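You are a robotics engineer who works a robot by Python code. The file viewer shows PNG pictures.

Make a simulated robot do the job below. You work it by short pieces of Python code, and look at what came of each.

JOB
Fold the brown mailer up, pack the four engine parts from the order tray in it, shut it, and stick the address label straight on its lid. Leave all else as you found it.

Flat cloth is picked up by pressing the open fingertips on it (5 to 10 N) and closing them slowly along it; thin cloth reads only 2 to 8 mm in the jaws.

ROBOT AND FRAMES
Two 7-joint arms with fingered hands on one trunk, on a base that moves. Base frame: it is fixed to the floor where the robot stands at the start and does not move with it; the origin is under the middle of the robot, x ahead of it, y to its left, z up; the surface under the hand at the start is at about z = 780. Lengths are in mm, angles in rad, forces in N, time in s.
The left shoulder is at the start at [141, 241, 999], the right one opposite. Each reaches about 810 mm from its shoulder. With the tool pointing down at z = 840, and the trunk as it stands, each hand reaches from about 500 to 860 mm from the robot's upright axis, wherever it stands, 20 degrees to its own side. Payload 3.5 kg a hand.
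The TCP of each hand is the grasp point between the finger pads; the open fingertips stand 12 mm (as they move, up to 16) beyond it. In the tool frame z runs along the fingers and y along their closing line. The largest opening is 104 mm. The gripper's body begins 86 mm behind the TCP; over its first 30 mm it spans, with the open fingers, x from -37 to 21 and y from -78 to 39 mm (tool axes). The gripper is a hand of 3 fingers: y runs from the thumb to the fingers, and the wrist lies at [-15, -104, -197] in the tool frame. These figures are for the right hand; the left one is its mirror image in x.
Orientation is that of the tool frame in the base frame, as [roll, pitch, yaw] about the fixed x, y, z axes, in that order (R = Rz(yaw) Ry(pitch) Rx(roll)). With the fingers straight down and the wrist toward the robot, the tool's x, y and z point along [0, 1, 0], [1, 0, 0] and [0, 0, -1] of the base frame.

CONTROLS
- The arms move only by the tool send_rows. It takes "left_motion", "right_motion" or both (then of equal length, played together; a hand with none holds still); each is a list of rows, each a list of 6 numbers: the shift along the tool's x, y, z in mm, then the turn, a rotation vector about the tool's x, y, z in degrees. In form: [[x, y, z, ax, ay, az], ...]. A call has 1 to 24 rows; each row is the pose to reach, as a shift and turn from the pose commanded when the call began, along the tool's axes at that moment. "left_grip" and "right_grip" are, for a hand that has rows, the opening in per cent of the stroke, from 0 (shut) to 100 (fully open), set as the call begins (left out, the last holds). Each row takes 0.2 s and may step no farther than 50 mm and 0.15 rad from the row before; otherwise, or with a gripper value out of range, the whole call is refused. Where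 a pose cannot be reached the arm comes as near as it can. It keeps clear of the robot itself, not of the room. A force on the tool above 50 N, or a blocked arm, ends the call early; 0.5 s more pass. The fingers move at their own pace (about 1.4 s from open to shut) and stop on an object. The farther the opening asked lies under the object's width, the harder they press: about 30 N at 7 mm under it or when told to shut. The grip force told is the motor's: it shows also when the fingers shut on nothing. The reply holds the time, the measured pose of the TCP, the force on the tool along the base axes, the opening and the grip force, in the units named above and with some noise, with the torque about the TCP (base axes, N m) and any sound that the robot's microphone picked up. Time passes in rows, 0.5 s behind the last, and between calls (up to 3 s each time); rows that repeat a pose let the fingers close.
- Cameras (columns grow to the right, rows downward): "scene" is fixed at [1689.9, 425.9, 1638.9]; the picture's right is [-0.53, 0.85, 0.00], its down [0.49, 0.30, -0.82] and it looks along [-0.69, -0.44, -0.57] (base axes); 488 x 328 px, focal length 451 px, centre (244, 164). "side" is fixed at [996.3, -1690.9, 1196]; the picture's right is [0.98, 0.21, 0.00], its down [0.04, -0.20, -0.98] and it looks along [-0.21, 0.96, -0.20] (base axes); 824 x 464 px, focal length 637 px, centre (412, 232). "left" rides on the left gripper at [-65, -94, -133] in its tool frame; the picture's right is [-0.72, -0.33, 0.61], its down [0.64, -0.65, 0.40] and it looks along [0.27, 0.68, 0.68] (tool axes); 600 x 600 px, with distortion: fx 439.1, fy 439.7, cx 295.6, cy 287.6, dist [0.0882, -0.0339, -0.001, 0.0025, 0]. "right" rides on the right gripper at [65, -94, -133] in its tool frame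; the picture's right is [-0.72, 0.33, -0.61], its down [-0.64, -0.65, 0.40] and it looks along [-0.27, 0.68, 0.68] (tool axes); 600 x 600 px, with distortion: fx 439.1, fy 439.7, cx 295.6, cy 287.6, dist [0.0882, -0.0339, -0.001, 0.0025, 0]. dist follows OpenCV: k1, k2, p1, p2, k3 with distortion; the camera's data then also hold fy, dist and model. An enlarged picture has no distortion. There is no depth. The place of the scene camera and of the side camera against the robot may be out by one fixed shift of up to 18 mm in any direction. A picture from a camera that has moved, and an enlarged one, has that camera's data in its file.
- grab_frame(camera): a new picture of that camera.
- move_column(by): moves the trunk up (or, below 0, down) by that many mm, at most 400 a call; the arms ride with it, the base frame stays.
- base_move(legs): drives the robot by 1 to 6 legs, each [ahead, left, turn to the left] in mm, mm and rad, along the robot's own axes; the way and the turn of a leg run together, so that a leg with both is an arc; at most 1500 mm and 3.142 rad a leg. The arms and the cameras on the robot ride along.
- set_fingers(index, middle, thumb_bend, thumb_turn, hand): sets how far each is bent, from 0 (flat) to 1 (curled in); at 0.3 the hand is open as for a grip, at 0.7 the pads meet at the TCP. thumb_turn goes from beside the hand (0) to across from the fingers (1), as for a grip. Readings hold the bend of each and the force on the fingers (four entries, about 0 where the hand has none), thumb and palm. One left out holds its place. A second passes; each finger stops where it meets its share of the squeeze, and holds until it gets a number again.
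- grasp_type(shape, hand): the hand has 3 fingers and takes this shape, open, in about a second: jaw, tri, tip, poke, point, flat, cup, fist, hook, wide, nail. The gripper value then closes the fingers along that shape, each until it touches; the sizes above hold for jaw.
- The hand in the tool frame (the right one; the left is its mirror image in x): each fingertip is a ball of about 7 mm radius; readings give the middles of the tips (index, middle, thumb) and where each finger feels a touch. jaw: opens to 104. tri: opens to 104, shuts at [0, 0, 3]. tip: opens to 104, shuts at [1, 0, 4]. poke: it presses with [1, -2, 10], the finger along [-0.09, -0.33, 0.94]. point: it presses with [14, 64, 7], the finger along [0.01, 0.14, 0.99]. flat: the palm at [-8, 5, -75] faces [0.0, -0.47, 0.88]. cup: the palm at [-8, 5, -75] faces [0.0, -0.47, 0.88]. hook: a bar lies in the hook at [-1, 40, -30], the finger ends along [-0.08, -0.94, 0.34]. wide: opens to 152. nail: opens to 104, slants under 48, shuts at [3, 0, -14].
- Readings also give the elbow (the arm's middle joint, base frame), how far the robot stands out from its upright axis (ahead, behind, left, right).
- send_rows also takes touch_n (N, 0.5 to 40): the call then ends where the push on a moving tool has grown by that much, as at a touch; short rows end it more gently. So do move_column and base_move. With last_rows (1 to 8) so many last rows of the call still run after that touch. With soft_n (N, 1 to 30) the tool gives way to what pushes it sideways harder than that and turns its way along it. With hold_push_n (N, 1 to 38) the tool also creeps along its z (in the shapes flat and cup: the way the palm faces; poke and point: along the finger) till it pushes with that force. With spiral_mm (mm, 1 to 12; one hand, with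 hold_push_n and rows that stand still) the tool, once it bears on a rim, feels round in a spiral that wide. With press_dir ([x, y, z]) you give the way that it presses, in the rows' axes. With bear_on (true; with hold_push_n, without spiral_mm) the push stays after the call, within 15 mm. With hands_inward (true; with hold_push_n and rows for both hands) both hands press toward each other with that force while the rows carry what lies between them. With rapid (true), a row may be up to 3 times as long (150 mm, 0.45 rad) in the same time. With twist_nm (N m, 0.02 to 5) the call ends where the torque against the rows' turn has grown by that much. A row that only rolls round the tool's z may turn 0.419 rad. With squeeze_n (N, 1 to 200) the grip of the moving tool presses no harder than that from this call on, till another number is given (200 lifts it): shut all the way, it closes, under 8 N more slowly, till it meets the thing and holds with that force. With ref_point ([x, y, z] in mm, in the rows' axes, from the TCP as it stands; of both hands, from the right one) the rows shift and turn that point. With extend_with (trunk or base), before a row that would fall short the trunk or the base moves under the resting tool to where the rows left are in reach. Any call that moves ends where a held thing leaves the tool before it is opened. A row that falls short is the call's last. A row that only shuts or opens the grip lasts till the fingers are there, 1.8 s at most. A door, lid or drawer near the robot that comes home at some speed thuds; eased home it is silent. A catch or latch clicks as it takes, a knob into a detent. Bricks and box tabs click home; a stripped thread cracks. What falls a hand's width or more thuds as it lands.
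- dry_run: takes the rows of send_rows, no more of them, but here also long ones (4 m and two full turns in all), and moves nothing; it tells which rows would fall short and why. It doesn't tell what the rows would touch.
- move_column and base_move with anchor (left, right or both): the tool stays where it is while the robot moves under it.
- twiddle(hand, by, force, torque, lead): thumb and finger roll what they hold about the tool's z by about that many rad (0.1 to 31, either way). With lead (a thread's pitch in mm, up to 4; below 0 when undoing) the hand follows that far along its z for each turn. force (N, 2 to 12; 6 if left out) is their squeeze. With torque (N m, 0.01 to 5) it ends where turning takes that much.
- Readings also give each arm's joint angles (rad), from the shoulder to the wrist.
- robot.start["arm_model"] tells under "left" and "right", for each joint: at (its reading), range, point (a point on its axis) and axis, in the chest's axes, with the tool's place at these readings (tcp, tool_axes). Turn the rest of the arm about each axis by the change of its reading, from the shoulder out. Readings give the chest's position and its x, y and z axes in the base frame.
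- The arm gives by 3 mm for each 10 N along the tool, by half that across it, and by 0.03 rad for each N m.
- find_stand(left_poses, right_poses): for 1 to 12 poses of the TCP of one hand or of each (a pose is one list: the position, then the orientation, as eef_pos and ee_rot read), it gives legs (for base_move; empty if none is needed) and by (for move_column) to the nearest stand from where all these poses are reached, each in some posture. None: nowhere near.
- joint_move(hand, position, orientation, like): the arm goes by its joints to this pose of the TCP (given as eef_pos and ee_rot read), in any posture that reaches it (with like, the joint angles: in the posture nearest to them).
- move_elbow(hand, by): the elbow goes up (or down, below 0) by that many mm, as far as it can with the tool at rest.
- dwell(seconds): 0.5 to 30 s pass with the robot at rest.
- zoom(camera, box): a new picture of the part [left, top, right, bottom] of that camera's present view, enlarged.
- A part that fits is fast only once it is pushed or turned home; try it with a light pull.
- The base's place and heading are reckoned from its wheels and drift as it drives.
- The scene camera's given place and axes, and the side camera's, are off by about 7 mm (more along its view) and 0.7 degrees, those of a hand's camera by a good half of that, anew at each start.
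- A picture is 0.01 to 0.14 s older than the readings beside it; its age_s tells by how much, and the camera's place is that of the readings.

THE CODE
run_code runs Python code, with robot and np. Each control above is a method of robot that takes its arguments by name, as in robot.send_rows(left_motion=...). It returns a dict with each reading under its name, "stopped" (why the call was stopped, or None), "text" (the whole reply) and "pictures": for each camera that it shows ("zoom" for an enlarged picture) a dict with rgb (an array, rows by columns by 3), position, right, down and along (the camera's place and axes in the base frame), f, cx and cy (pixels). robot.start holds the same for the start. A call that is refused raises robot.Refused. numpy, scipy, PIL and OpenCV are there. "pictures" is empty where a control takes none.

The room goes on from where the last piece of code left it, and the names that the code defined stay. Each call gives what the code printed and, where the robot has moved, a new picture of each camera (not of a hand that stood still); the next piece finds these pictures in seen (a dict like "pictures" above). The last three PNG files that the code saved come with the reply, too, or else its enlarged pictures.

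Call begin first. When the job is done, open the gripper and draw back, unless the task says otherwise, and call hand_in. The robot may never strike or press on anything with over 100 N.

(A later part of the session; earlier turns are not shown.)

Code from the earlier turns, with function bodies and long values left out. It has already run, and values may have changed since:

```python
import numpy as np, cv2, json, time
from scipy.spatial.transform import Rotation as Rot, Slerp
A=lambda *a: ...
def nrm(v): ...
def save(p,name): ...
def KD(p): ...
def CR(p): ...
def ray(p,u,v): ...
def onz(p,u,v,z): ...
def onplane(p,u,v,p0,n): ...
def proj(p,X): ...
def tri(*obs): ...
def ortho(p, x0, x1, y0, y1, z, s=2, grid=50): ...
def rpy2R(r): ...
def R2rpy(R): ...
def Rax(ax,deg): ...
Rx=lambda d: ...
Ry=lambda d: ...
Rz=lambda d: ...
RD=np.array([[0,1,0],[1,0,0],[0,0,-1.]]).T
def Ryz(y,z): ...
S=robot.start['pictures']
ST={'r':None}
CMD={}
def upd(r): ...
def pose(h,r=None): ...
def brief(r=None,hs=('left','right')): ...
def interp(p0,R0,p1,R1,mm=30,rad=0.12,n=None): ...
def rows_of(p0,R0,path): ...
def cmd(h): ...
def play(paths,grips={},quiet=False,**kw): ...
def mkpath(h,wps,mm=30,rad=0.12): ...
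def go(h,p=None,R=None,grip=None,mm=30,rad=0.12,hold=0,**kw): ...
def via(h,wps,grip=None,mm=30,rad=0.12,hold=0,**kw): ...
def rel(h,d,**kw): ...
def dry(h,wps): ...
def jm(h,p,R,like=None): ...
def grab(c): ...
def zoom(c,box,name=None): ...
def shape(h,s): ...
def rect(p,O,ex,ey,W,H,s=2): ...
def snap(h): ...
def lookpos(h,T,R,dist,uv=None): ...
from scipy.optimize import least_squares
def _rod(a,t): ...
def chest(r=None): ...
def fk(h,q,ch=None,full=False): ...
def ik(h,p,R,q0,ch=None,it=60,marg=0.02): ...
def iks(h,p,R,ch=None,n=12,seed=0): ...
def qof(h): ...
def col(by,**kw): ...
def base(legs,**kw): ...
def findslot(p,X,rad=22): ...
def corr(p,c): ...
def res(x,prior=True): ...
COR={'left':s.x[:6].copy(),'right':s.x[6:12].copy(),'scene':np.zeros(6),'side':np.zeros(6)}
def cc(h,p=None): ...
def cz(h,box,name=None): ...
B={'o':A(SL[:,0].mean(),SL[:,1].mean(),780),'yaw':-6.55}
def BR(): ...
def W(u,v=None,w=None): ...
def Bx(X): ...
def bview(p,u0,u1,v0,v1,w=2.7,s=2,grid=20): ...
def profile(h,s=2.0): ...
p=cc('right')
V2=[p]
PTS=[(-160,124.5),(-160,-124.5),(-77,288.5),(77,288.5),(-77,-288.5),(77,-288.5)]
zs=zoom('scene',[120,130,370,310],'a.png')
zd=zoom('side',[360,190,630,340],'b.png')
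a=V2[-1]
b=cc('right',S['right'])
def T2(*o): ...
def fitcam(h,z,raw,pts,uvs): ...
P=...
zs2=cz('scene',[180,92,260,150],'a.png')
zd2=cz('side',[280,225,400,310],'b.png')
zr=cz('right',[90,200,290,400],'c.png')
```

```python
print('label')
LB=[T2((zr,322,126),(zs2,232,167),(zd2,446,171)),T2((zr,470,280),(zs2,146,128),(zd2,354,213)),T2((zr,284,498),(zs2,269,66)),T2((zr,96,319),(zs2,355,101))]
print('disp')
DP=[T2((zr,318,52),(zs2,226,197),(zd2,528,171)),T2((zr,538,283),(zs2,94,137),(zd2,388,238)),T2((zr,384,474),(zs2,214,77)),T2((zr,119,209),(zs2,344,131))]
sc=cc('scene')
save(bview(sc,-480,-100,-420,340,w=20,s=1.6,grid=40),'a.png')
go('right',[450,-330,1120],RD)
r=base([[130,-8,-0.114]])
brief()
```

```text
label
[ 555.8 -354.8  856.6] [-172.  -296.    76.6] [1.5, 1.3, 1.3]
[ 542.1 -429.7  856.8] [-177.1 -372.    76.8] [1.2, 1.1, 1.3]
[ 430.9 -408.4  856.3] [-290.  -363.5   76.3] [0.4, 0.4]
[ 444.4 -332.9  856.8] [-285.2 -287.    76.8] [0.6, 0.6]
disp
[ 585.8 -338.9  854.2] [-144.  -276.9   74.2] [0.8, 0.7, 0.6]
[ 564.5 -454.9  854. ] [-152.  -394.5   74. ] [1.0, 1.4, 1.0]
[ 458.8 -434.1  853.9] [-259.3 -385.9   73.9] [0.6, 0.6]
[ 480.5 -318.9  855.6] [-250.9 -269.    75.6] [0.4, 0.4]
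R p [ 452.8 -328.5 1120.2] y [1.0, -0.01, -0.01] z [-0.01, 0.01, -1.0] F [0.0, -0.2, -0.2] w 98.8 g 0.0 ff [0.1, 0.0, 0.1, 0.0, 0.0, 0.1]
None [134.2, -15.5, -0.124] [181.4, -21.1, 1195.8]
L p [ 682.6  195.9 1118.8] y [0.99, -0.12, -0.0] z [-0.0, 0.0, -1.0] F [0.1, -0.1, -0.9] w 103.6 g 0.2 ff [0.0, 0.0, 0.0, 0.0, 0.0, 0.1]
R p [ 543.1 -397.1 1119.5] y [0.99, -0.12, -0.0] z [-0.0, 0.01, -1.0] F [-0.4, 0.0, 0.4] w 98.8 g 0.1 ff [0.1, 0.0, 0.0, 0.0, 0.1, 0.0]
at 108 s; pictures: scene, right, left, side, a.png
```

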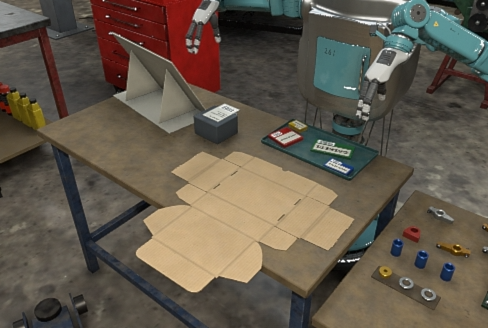

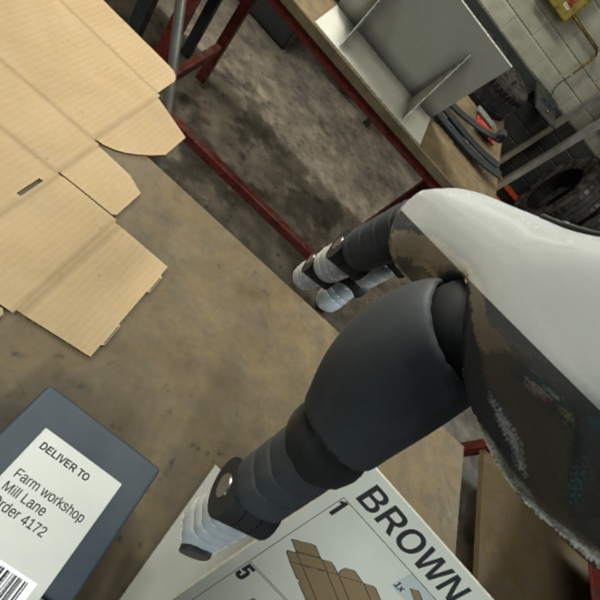

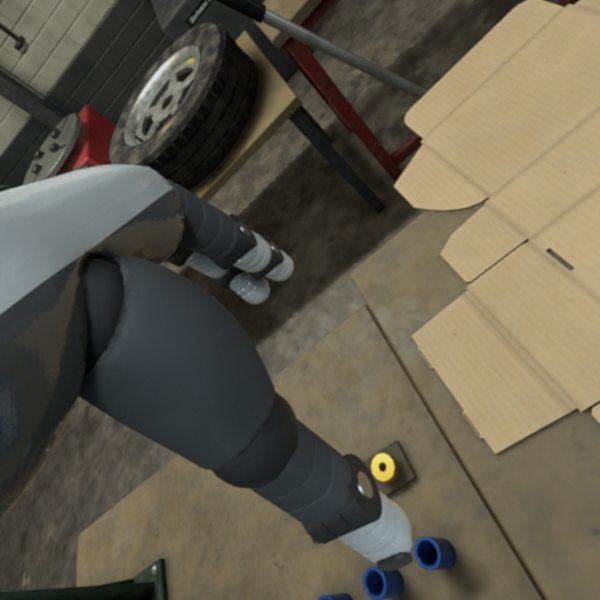

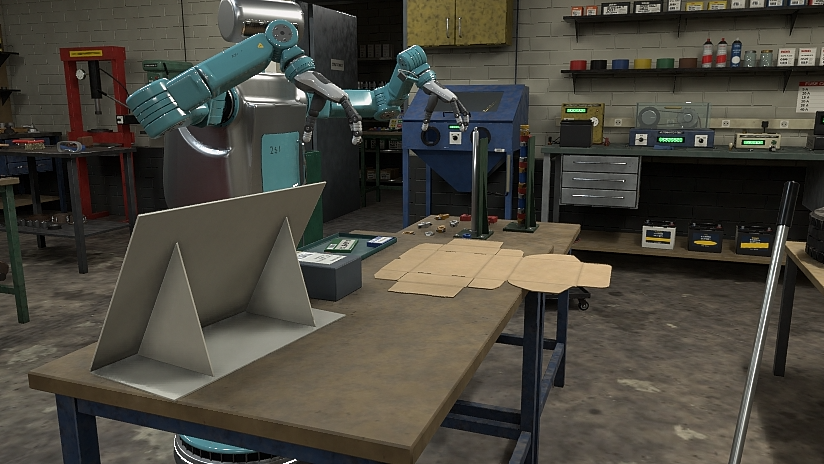

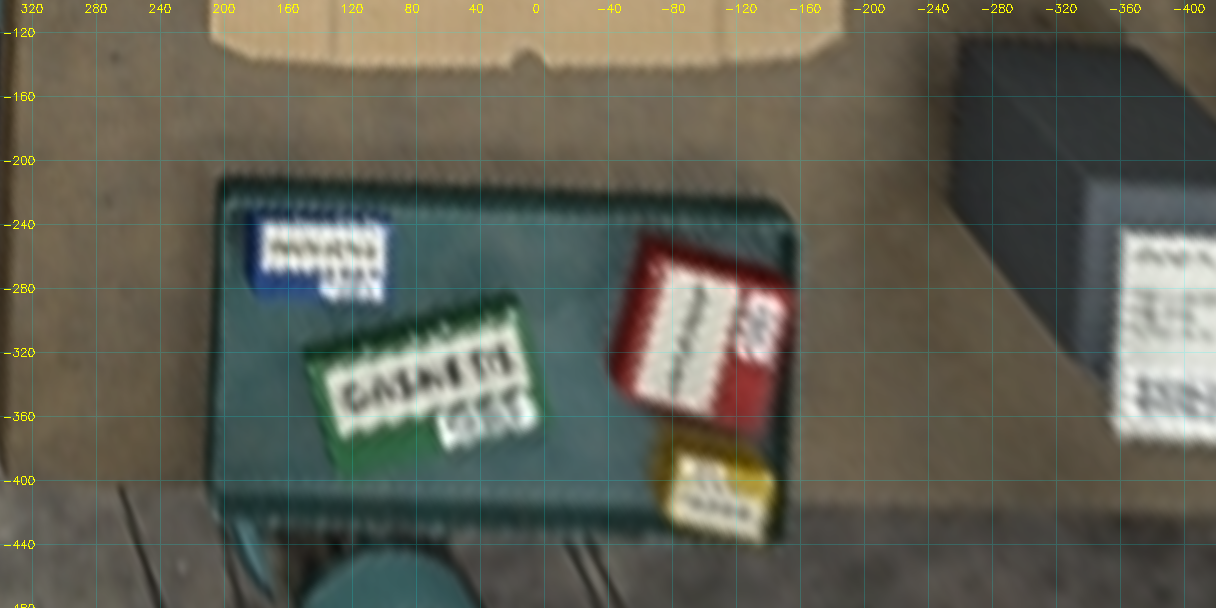

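```python
SLB=A([(43.4,120,2.7),(-43.4,120,2.7),(43.4,-120,2.7),(-43.4,-120,2.7)])
def slots(p):
    out=[]
    for j,X in enumerate(W(SLB)):
        uv=findslot(p,X)
        if uv is not None: out.append((j,onz(p,*uv,782.7)))
    return out
def locate(ps,apply=True):
    obs=[o for p in ps for o in slots(p)]
    print([(j,Bx(X).round(1).tolist()[:2]) for j,X in obs])
    if len({j for j,_ in obs})<2: print('too few');return
    def f(x):
        return np.concatenate([((Rz(x[2])@SLB[j])[:2]+x[:2]-X[:2]) for j,X in obs])
    s=least_squares(f,[B['o'][0],B['o'][1],B['yaw']]);print('blank',s.x.round(2).tolist(),'rms',s.fun.std().round(2))
    if apply: B['o']=A(s.x[0],s.x[1],780);B['yaw']=s.x[2]
def RB(yaw=0,pitch=0,roll=0):
    # pitch>0: fingers point forward (along tool y); roll about the tool's y
    return BR()@Rz(yaw)@Ry(-pitch)@Rx(roll)@RD
def fix(h,p,R,n=2,tol=0.8,**kw):
    for i in range(n):
        pp,RR=pose(h)
        if np.linalg.norm(pp-p)<tol and np.linalg.norm(Rot.from_matrix(RR.T@R).as_rotvec())<0.006: break
        CMD.pop(h,None); go(h,p,R,hold=1,quiet=True,**kw)
    CMD[h]=(A(p),R)
def st(hs=('left','right')):
    r=ST['r']
    for h in hs:
        p,R=pose(h); tips=[Bx(p+R@A(t)).round(1).tolist() for t in r[h+'_fingertips']]
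        print(h[0].upper(),'tcp',Bx(p),'F',A(r[h+'_force'])@BR(),'tips',tips,'ff',r[h+'_finger forces'],'bend',r[h+'_bend'])
def extra(r=None):
    r=r or ST['r']
    for l in r['text'].split('\n'):
        if not l.startswith(('left_','right_','time','trunk travel','robot x','stands out','chest ')): print('  |',l)
_play=play
def play(paths,grips={},quiet=False,**kw):
    r=_play(paths,grips,True,**kw)
    for h,v in paths.items():
        e=np.linalg.norm(pose(h)[0]-v[-1][0])
        if e>10 and not r['stopped']: print('OFF',h,round(e,1)); CMD.pop(h,None)
    extra(r)
    if not quiet: st(tuple(paths))
    return r
play({'left':mkpath('left',[(W(-110,130,200),RB(-20))]),'right':mkpath('right',[(W(-110,-130,200),RB(20))])})
locate([cc('left'),cc('right')])
print(iks('left',W(10,50,14),RB(-45))[:1],iks('left',W(10,50,14),RB(-60))[:1])
print(iks('right',W(-135,-70,0),RB(0))[:1])
```

```text
| left joints allow a turn about the tool's z of: [3.316, -2.443]
  | right joints allow a turn about the tool's z of: [2.443, -3.316]
L tcp [-112.4  130.   200.3] F [ 0.6 -0.3  0.3] tips [[-59.9, 104.9, 197.8], [-53.2, 119.9, 196.1], [-167.9, 150.2, 197.7]] ff [0.0, 0.0, 0.1, 0.0, 0.1, 0.0] bend [0.3, 0.3, 0.3, 0.97]
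R tcp [-111.2 -128.5  199.5] F [-1.3 -0.  -0.3] tips [[-58.6, -103.5, 196.4], [-52.4, -117.7, 195.4], [-167.8, -149.5, 198.2]] ff [0.0, 0.0, 0.0, 0.0, 0.1, 0.0] bend [0.3, 0.3, 0.33, 0.98]
[(0, [44.6, 119.1]), (1, [-42.7, 119.2]), (2, [44.0, -121.3]), (0, [41.9, 116.3]), (2, [41.6, -123.2]), (3, [-45.4, -123.0])]
blank [759.78, -82.34, -6.83] rms 1.18
[(np.float64(0.6157445855174586), array([ 1.2,  0.2, -1.4,  0.8,  1.3, -0.7, -0.3]))] [(np.float64(0.499490764754025), array([ 1.3,  0.1, -1.3,  0.5,  1.6, -0.8, -0.9]))]
[(np.float64(0.636605891872368), array([ 0.9,  0.4, -1.3,  1.7,  0.2, -1.4,  1.3]))]
at 110 s; pictures: scene, right, left, side
```

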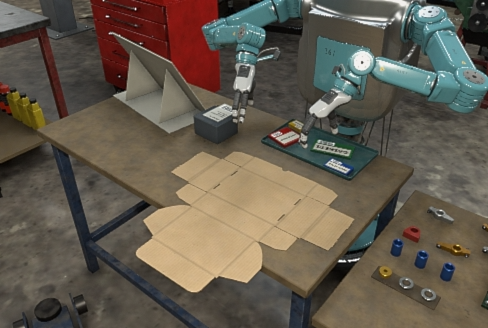

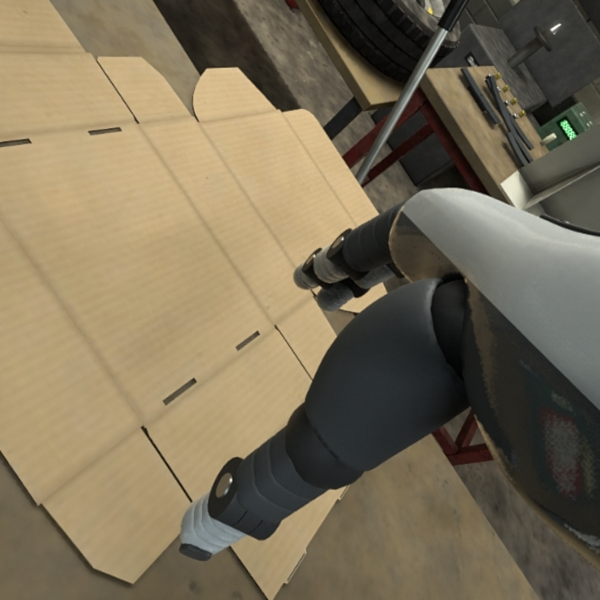

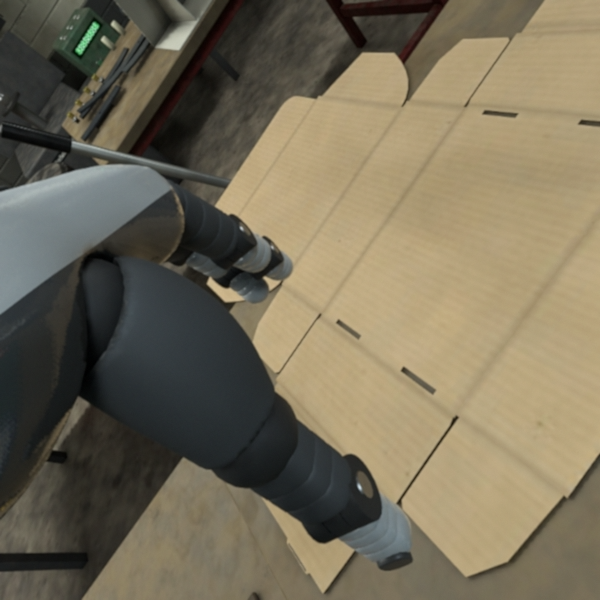

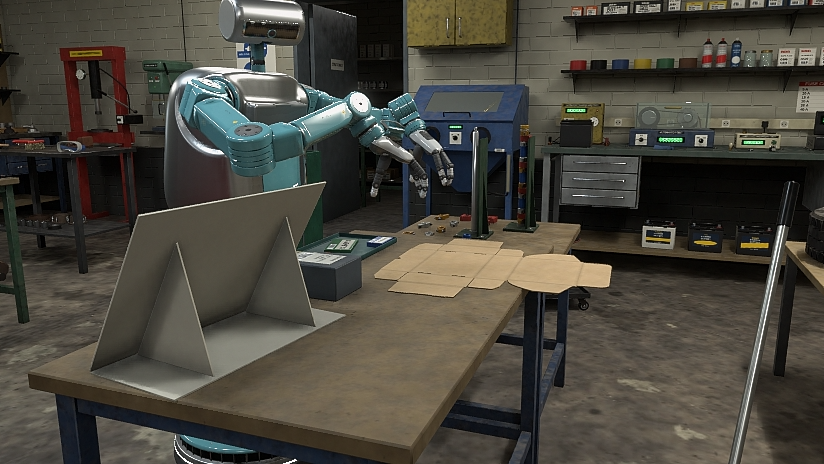

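```python
B['yaw']=-6.65
def extra(r=None):
    r=r or ST['r']
    for l in r['text'].split('\n'):
        if not l.startswith(('left_','right_','time','trunk travel','robot x','stands out','chest ')) and 'joints allow' not in l: print('  |',l)
def fingers(h,**kw):
    r=upd(robot.set_fingers(hand=h,**kw)); extra(r); return r
def dwell(s=0.5):
    r=upd(robot.dwell(seconds=s)); extra(r); return r
def press(h,n,rows=6,**kw):
    r=upd(robot.send_rows(**{h+'_motion':[[0]*6]*rows},hold_push_n=n,bear_on=True,**kw)); CMD.pop(h,None); extra(r); st((h,)); return r
shape('right','nail'); go('right',W(-150,-80,120),RB(0),grip=45,hold=4)
fingers('right',index=0.0); dwell(0.5); st(('right',))
go('left',W(10,55,60),RB(-45),grip=15); fix('left',W(10,55,30),RB(-45))
go('left',W(10,55,5),touch_n=3,mm=4)
press('left',10)
```

```text
R tcp [-150.7  -80.4  120.4] F [-0.4 -0.7 -0.3] tips [[-120.9, -78.8, 134.0], [-154.1, -90.2, 167.3], [-180.2, -78.9, 134.0]] ff [0.0, 0.1, 0.0, 0.0, 0.0, 0.1] bend [0.61, 0.93, 0.39, 1.0]
R tcp [-150.7  -80.5  120.5] F [-0.1  0.7 -1. ] tips [[-69.7, -70.3, 135.3], [-154.1, -90.3, 167.4], [-182.1, -80.9, 134.4]] ff [0.0, 0.1, 0.1, 0.1, 0.0, 0.0] bend [0.15, 0.93, 0.39, 1.0]
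L tcp [ 5.9 56.  58.7] F [ 0.7  0.4 -0.3] tips [[7.4, 45.7, 57.2], [22.8, 54.7, 56.6], [-0.9, 61.5, 57.5]] ff [0.0, 0.1, 0.1, 0.1, 0.0, 0.0] bend [0.71, 0.67, 0.64, 1.0]
STOPPED stopped in row 7 (left hand): the force on the tool changed by as much as was asked; the commanded pose now lies on the row's line, as far along as the tool got
  | stopped in row 7 (left hand): the force on the tool changed by as much as was asked; the commanded pose now lies on the row's line, as far along as the tool got
L tcp [11.3 55.7 15.8] F [0.8 0.3 1.1] tips [[18.5, 40.4, 11.3], [30.2, 52.7, 11.7], [-0.9, 66.9, 12.3]] ff [0.9, 0.1, 0.1, 0.0, 0.0, 0.1] bend [0.64, 0.64, 0.64, 1.0]
L tcp [11.2 55.3 16.1] F [-0.5  0.9 11. ] tips [[18.4, 40.0, 11.6], [30.0, 52.3, 12.0], [0.7, 66.6, 12.1]] ff [0.1, 0.1, 0.1, 0.0, 11.6, 0.0] bend [0.64, 0.64, 0.66, 1.0]
at 122 s; pictures: scene, right, left, side
```

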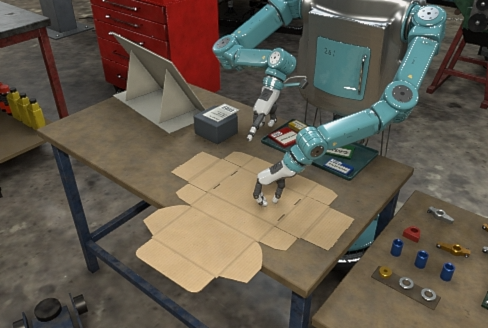

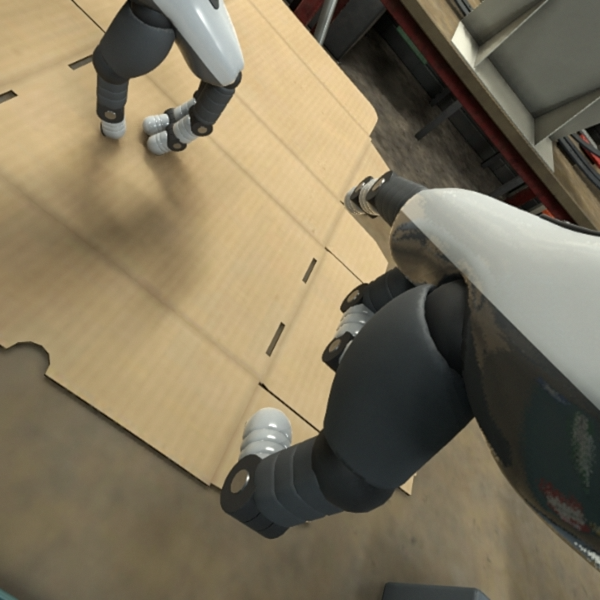

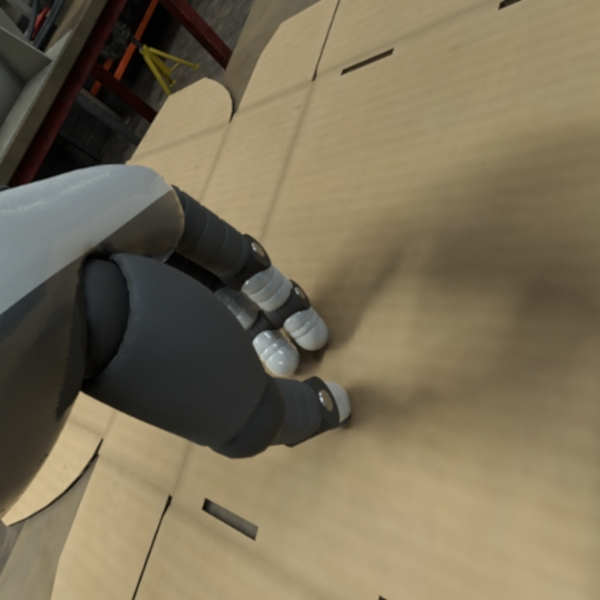

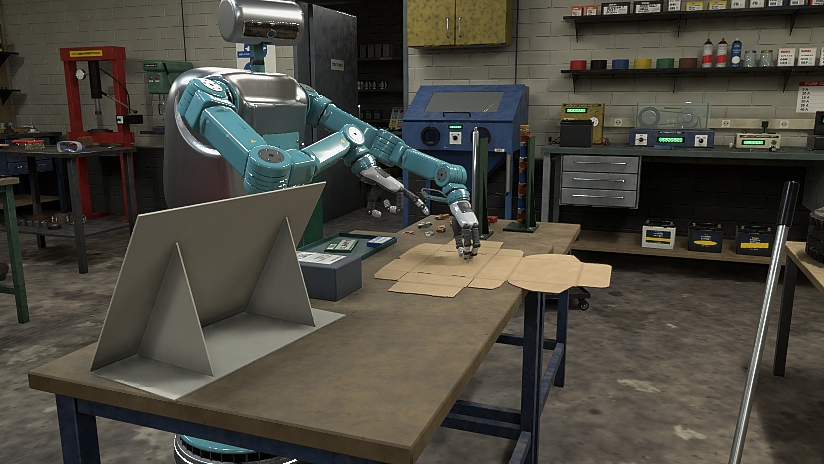

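```python
fingers('right',index=0.0); st(('right',))
def tipgo(h,i,X,R,**kw):
    t=A(ST['r'][h+'_fingertips'][i]); return go(h,A(X)-R@t,R,**kw)
def tipfix(h,i,X,R,**kw):
    t=A(ST['r'][h+'_fingertips'][i]); fix(h,A(X)-R@t,R,**kw)
R=RB(0,0)
tipgo('right',2,W(-177,-75,30),R); tipfix('right',2,W(-177,-75,20),R)
tipgo('right',2,W(-177,-75,4),R,touch_n=2,mm=2)
def sidez(X,w=30,name='a.png'):
    sd=cc('side');uv=proj(sd,X)[0]; return cz('side',[uv[0]-w,uv[1]-w*.563,uv[0]+w,uv[1]+w*.563],name)
z=sidez(W(-150,-75,15),40)
z=cz('right',[160,340,360,540],'b.png')
```

```text
R tcp [-150.9  -80.   120. ] F [ 0.  -0.1 -0.2] tips [[-54.7, -69.3, 145.1], [-154.4, -89.8, 166.9], [-182.4, -80.4, 133.9]] ff [0.1, 0.0, 0.0, 0.1, 0.0, 0.0] bend [0.01, 0.93, 0.39, 1.0]
R tcp [-146.8  -74.9   17.2] F [-0.1 -0.3 -0.4] tips [[-50.6, -64.2, 42.3], [-150.2, -84.7, 64.1], [-178.2, -75.3, 31.1]] ff [0.0, 0.1, 0.0, 0.1, 0.0, 0.0] bend [0.01, 0.93, 0.39, 1.0]
STOPPED stopped in row 8 (right hand): the force on the tool changed by as much as was asked; the commanded pose now lies on the row's line, as far along as the tool got
  | stopped in row 8 (right hand): the force on the tool changed by as much as was asked; the commanded pose now lies on the row's line, as far along as the tool got
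R tcp [-145.7  -73.3   -6.4] F [-0.5 -0.8  2.1] tips [[-50.2, -61.8, 18.7], [-149.1, -83.2, 40.5], [-177.1, -73.8, 7.5]] ff [0.1, 0.0, 0.0, 0.1, 1.2, 0.2] bend [0.01, 0.93, 0.39, 1.0]
at 127 s; pictures: scene, right, left, side, a.png, b.png
```

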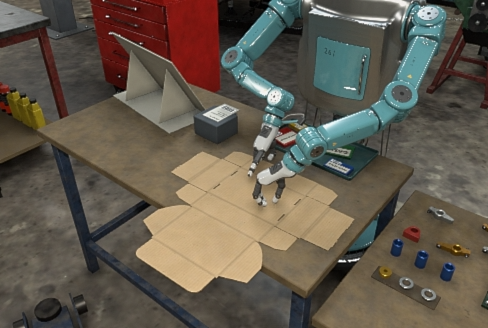

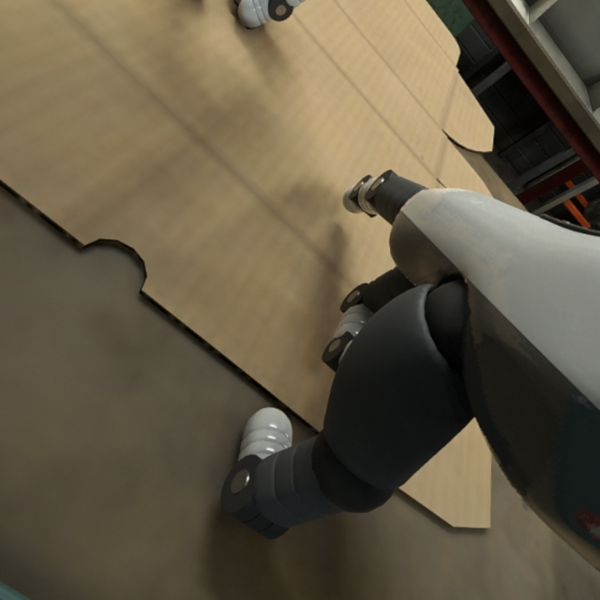

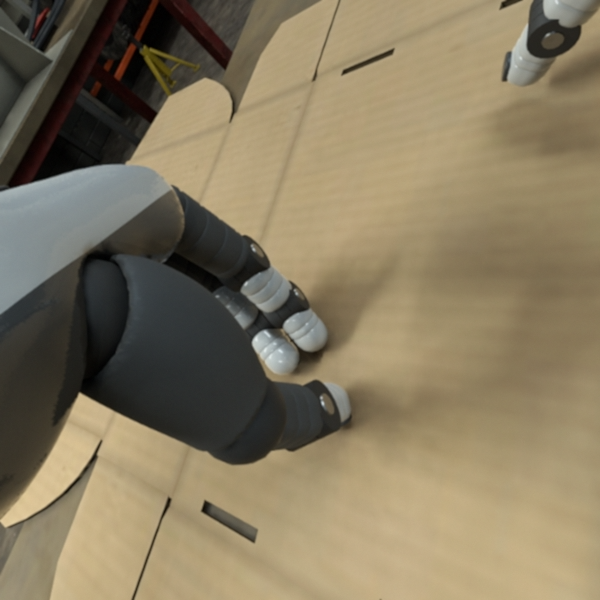

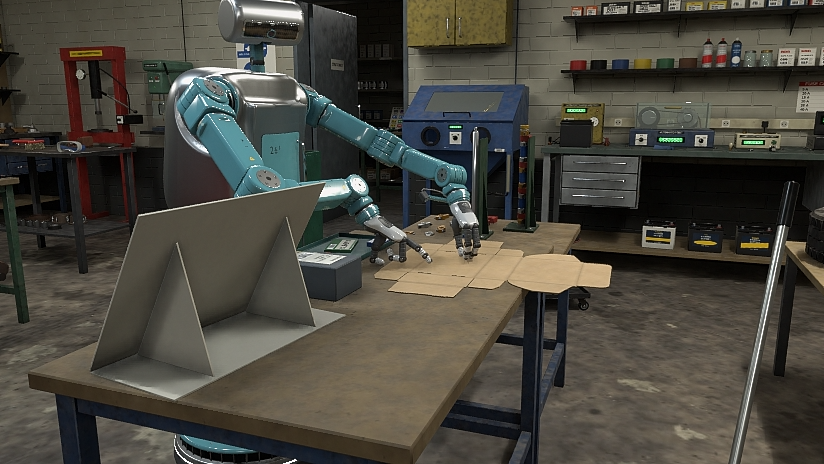

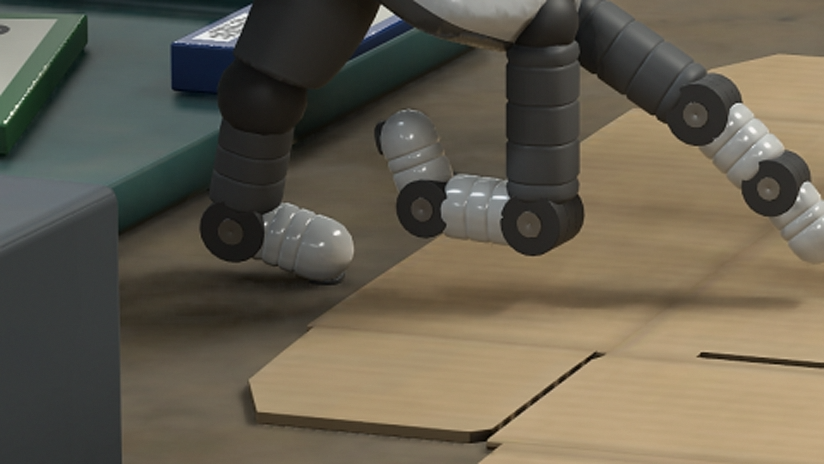

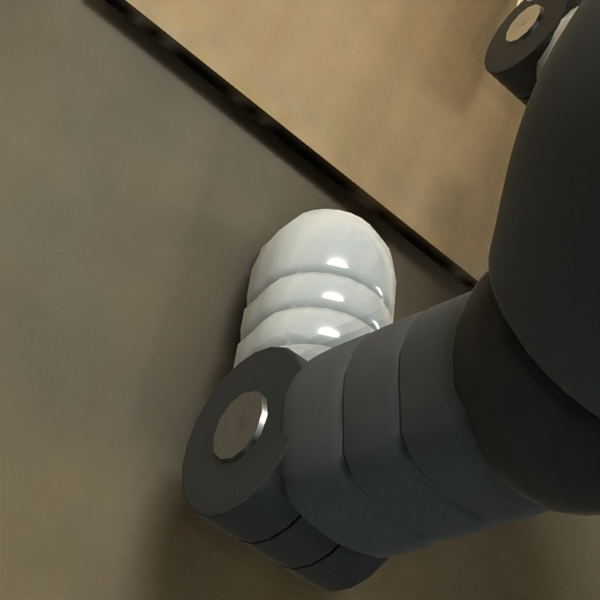

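```python
def slide(h,d,n=4,push=3,**kw):
    p,R=pose(h); dv=R.T@(BR()@A(d))
    rows=[list(map(float,np.r_[dv*min(1,(i+1)/n),0,0,0])) for i in range(n+2)]
    r=upd(robot.send_rows(**{h+'_motion':rows},hold_push_n=push,**kw)); CMD.pop(h,None); extra(r); st((h,)); return r
for d in (8,3,3,2):
    r=slide('right',[d,0,0])
    if (A(r['right_force'])@BR())[0]<-6: break
z=sidez(W(-155,-75,10),25)
z=cz('right',[160,340,360,540],'b.png')
```

```text
R tcp [-137.6  -73.    -6.5] F [-1.8  0.8  2.7] tips [[-42.2, -61.5, 18.6], [-141.1, -82.9, 40.4], [-169.1, -73.5, 7.4]] ff [0.0, 0.0, 0.0, 0.1, 3.4, 0.0] bend [0.01, 0.93, 0.39, 1.0]
R tcp [-135.8  -75.5   -5.2] F [-2.7  0.6  3.9] tips [[-40.4, -64.0, 19.9], [-139.3, -85.4, 41.7], [-167.3, -76.0, 8.7]] ff [0.0, 0.0, 0.0, 0.0, 4.6, 0.1] bend [0.01, 0.93, 0.39, 1.0]
R tcp [-134.2  -74.4   -5.3] F [-4.9 -0.8  3. ] tips [[-38.6, -62.8, 19.5], [-137.4, -84.2, 41.6], [-165.6, -74.9, 8.6]] ff [0.0, 0.0, 0.0, 0.1, 6.4, 0.1] bend [0.01, 0.93, 0.38, 1.0]
R tcp [-131.3  -74.8   -5.5] F [-5.2 -0.9  3. ] tips [[-35.8, -63.2, 19.5], [-134.7, -84.6, 41.4], [-162.7, -75.3, 8.4]] ff [0.0, 0.1, 0.0, 0.0, 5.9, 0.0] bend [0.01, 0.93, 0.38, 1.0]
at 133 s; pictures: scene, right, side, a.png, b.png
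```

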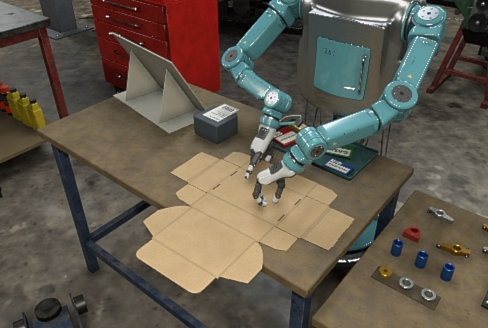

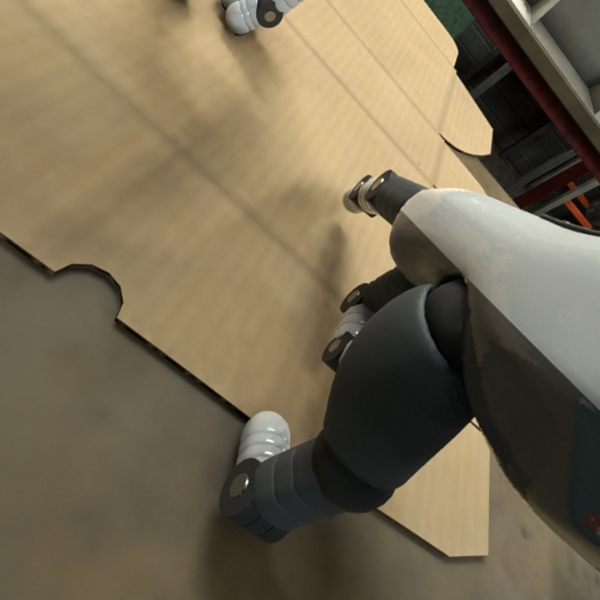

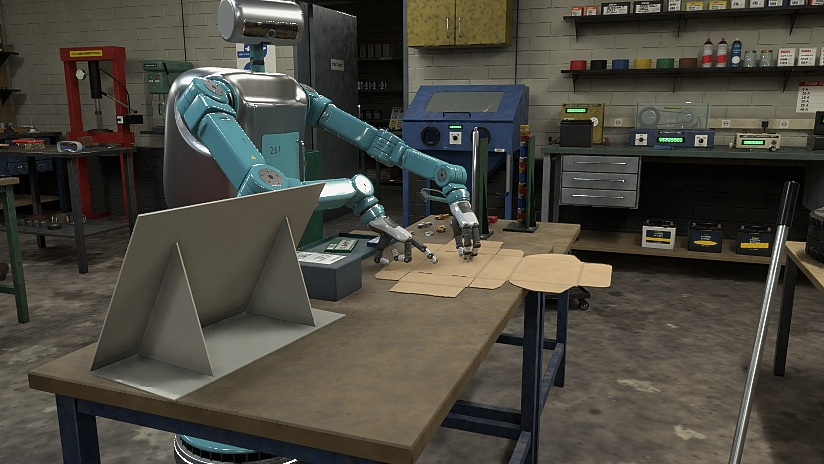

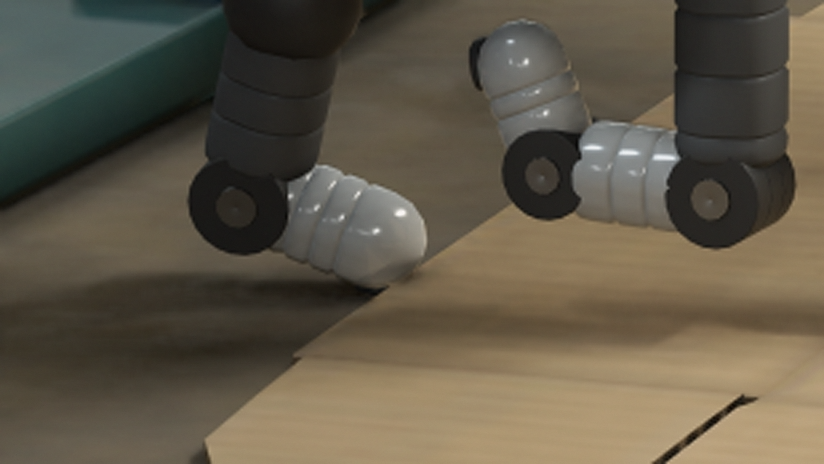

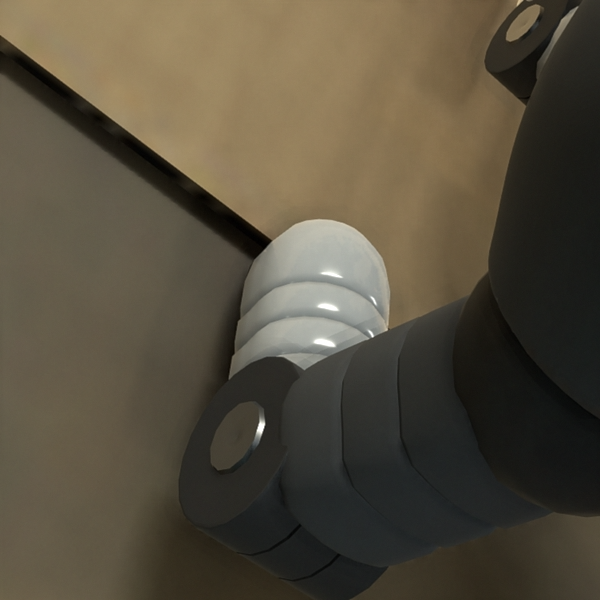

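```python
p0,R0=pose('right')
def arcd(a,r=78): return BR()@A(r*(1-np.cos(np.radians(a))),0,r*np.sin(np.radians(a)))
CMD.pop('right',None)
play({'right':[(p0+arcd(a)+BR()@A(a*0.1,0,0),R0) for a in (2,4,6,8,10,12,12)]})
z=sidez(W(-145,-75,20),35)
st(('left',))
```

```text
R tcp [-126.2  -74.8   10.4] F [ 1.2 -0.8 -0.2] tips [[-30.7, -63.4, 35.7], [-129.7, -84.7, 57.3], [-157.2, -74.7, 24.6]] ff [0.0, 0.1, 0.0, 0.0, 0.2, 0.1] bend [0.01, 0.93, 0.39, 1.0]
L tcp [13.3 56.5 15. ] F [ 0.8  2.4 10.2] tips [[19.6, 41.6, 10.8], [31.4, 53.6, 11.2], [2.4, 67.8, 12.3]] ff [0.1, 0.0, 0.0, 0.0, 10.3, 0.0] bend [0.64, 0.64, 0.64, 1.0]
at 134 s; pictures: scene, right, side, a.png
```

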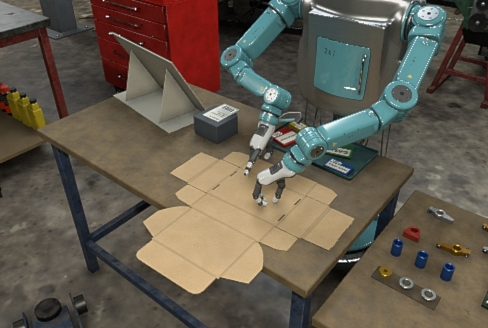

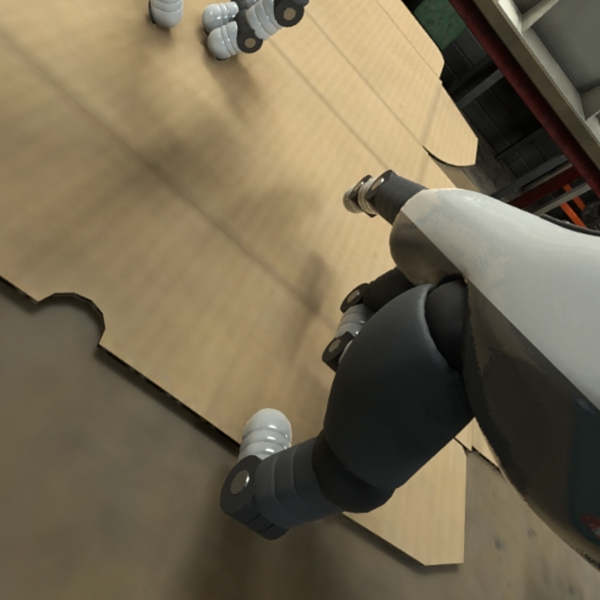

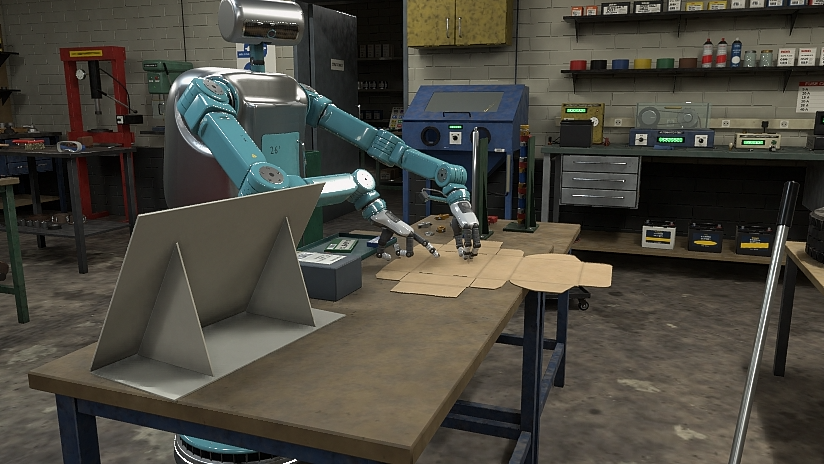

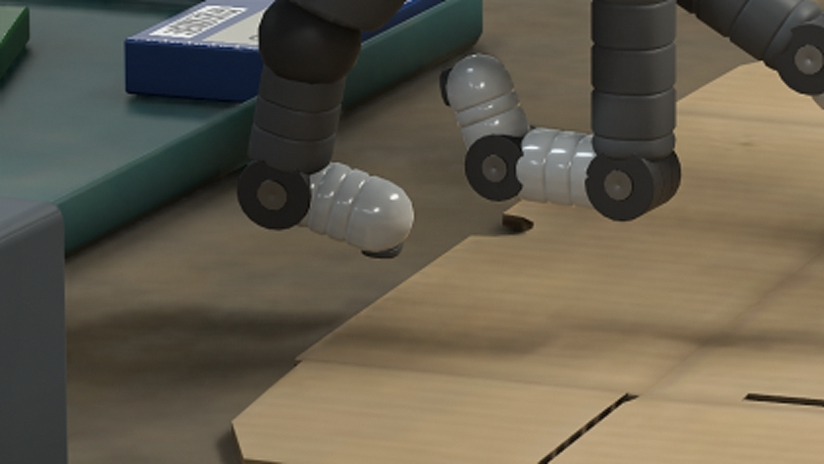

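```python
rel('right',BR()@A(-15,0,40),quiet=True)
fingers('right',index=0.93)
rel('left',[0,0,90],grip=50,quiet=True)
locate([cc('left'),cc('right')])
print(iks('left',W(15,30,14),RB(-55,2))[:1])
save(bview(cc('scene'),-260,420,-340,340,s=1.3,grid=40),'a.png')
```

```text
[(0, [43.9, 121.4]), (2, [46.8, -119.3])]
blank [761.82, -82.03, -5.96] rms 0.25
[(np.float64(0.49192683759875727), array([ 1.2,  0.1, -1.2,  0.6,  1.4, -0.8, -0.7]))]
at 138 s; pictures: scene, right, left, side, a.png
```

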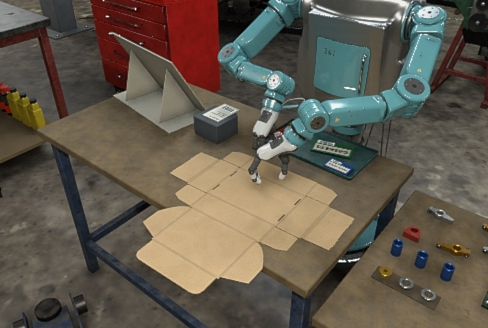

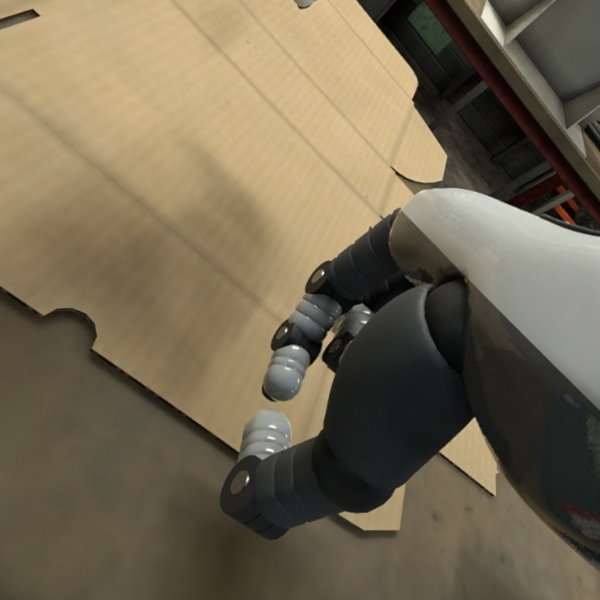

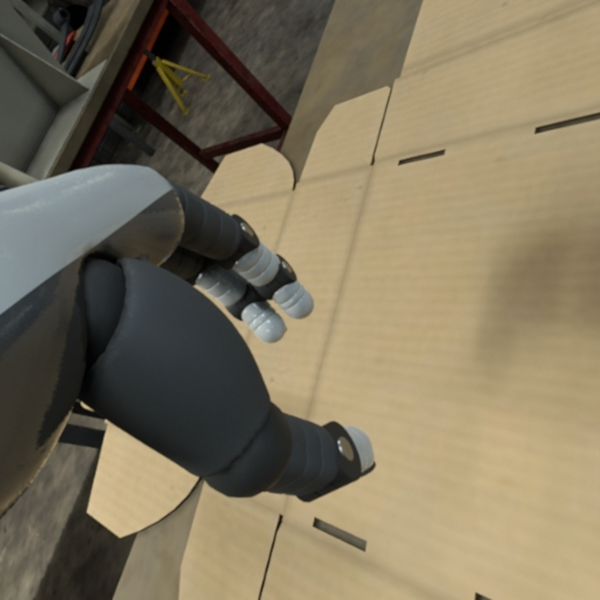

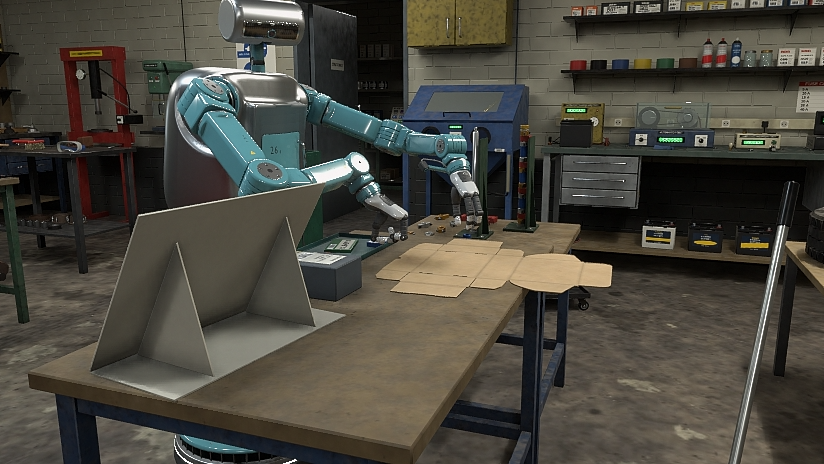

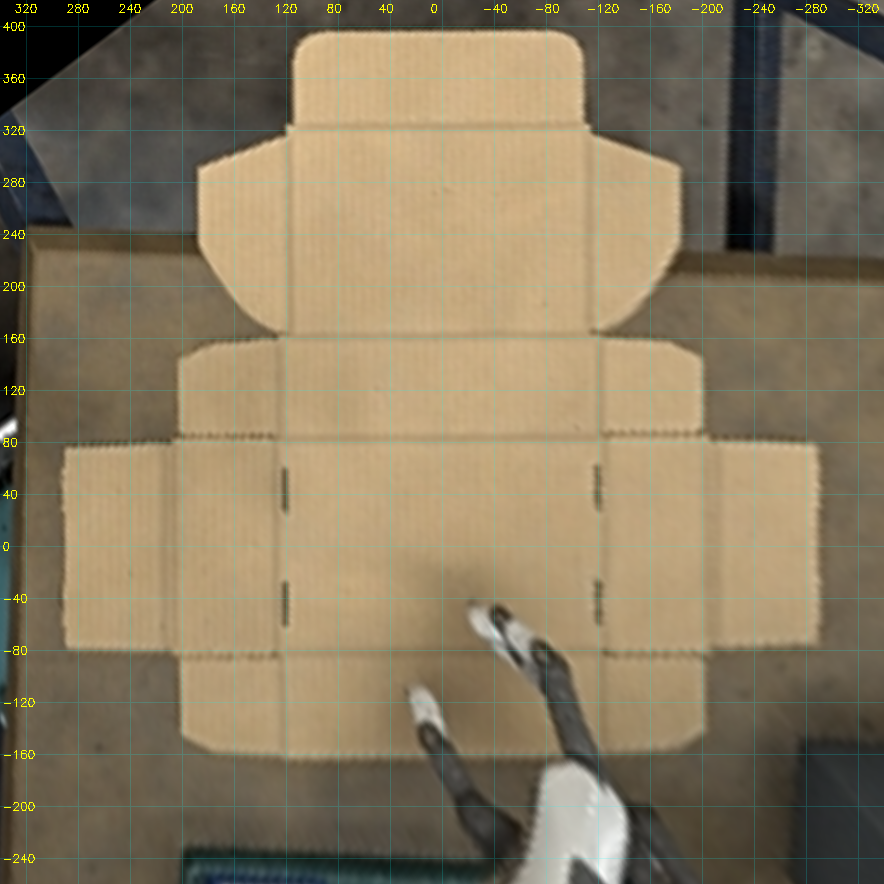

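```python
fingers('right',index=0.0);fingers('right',index=0.0);fingers('right',index=0.0)
def holdat(h,X,R,n,z0=35):
    X=A(X)
    go(h,W(X[0],X[1],z0),R,quiet=True); fix(h,W(X[0],X[1],z0-8),R,n=1)
    go(h,W(X[0],X[1],0),touch_n=3,mm=4,quiet=True); return press(h,n)
holdat('left',[20,35],RB(-55,2),24)
R=RB(0,-4)
tipgo('right',2,W(-174,-35,30),R); tipfix('right',2,W(-174,-35,18),R)
tipgo('right',2,W(-174,-35,3),R,touch_n=2,mm=2)
for d in (6,3,3,2,2,2):
    r=slide('right',[d,0,0],push=4)
    if (A(r['right_force'])@BR())[0]<-9: break
z=sidez(W(-155,-35,10),25); st(('left',))
```

```text
STOPPED stopped in row 5 (left hand): the force on the tool changed by as much as was asked; the commanded pose now lies on the row's line, as far along as the tool got
  | stopped in row 5 (left hand): the force on the tool changed by as much as was asked; the commanded pose now lies on the row's line, as far along as the tool got
L tcp [20.4 34.8 15.4] F [-1.9  2.  24.9] tips [[34.6, 3.7, 11.7], [48.5, 14.5, 11.9], [0.1, 63.4, 12.2]] ff [0.0, 0.0, 0.0, 0.0, 25.4, 0.0] bend [0.5, 0.5, 0.49, 1.0]
R tcp [-140.9  -33.9   13.1] F [-0.4 -0.5  0.6] tips [[-43.0, -23.3, 31.7], [-141.1, -43.7, 60.1], [-170.9, -33.9, 29.4]] ff [0.0, 0.1, 0.1, 0.0, 0.0, 0.0] bend [0.0, 0.93, 0.39, 1.0]
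STOPPED stopped in row 8 (right hand): the force on the tool changed by as much as was asked; the commanded pose now lies on the row's line, as far along as the tool got
  | stopped in row 8 (right hand): the force on the tool changed by as much as was asked; the commanded pose now lies on the row's line, as far along as the tool got
R tcp [-146.1  -35.5   -7.9] F [ 0.1  0.5 -0.1] tips [[-49.1, -23.0, 10.2], [-145.8, -45.3, 39.1], [-175.9, -35.6, 8.7]] ff [0.0, 0.0, 0.0, 0.1, 0.0, 0.0] bend [0.01, 0.93, 0.39, 1.0]
R tcp [-139.1  -34.3   -7.3] F [-0.8 -0.2  3.8] tips [[-40.4, -22.6, 10.0], [-138.7, -44.2, 39.7], [-168.9, -34.4, 9.4]] ff [0.1, 0.0, 0.1, 0.0, 3.5, 0.1] bend [0.0, 0.93, 0.39, 1.0]
R tcp [-137.1  -36.    -8.4] F [-2.1  0.3  4.4] tips [[-38.4, -24.3, 8.9], [-136.7, -45.9, 38.6], [-166.9, -36.1, 8.3]] ff [0.3, 0.0, 0.1, 0.0, 3.9, 0.0] bend [0.0, 0.93, 0.39, 1.0]
R tcp [-134.4  -35.1   -8.1] F [-3.4 -2.   4.6] tips [[-35.6, -23.4, 9.0], [-133.9, -45.0, 38.9], [-164.9, -35.7, 8.6]] ff [0.1, 0.1, 0.0, 0.1, 5.4, 0.0] bend [0.0, 0.93, 0.39, 1.0]
R tcp [-132.5  -35.2   -8.2] F [-5.2 -0.7  5.1] tips [[-35.3, -22.9, 9.1], [-132.0, -45.2, 38.8], [-162.9, -35.8, 8.5]] ff [0.0, 0.0, 0.0, 0.0, 7.4, 0.0] bend [0.0, 0.93, 0.38, 1.0]
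R tcp [-132.   -36.6   -7.4] F [-7.8 -1.6  4.7] tips [[-34.9, -24.0, 9.9], [-131.5, -46.6, 39.6], [-164.3, -38.3, 8.1]] ff [0.0, 0.0, 0.1, 0.0, 9.0, 0.0] bend [0.0, 0.93, 0.38, 1.0]
R tcp [-130.4  -35.8   -7. ] F [-8.6 -1.9  5.1] tips [[-33.3, -23.3, 10.2], [-129.9, -45.7, 40.0], [-162.6, -37.4, 8.5]] ff [0.0, 0.1, 0.0, 0.0, 10.9, 0.0] bend [0.0, 0.93, 0.38, 1.0]
L tcp [20.6 36.1 16.5] F [-2.1  3.2 23.3] tips [[35.4, 5.6, 12.9], [48.8, 15.7, 13.2], [2.5, 62.0, 12.9]] ff [0.0, 0.0, 0.1, 0.0, 23.6, 0.1] bend [0.5, 0.5, 0.51, 1.0]
at 160 s; pictures: scene, right, left, side, a.png
```

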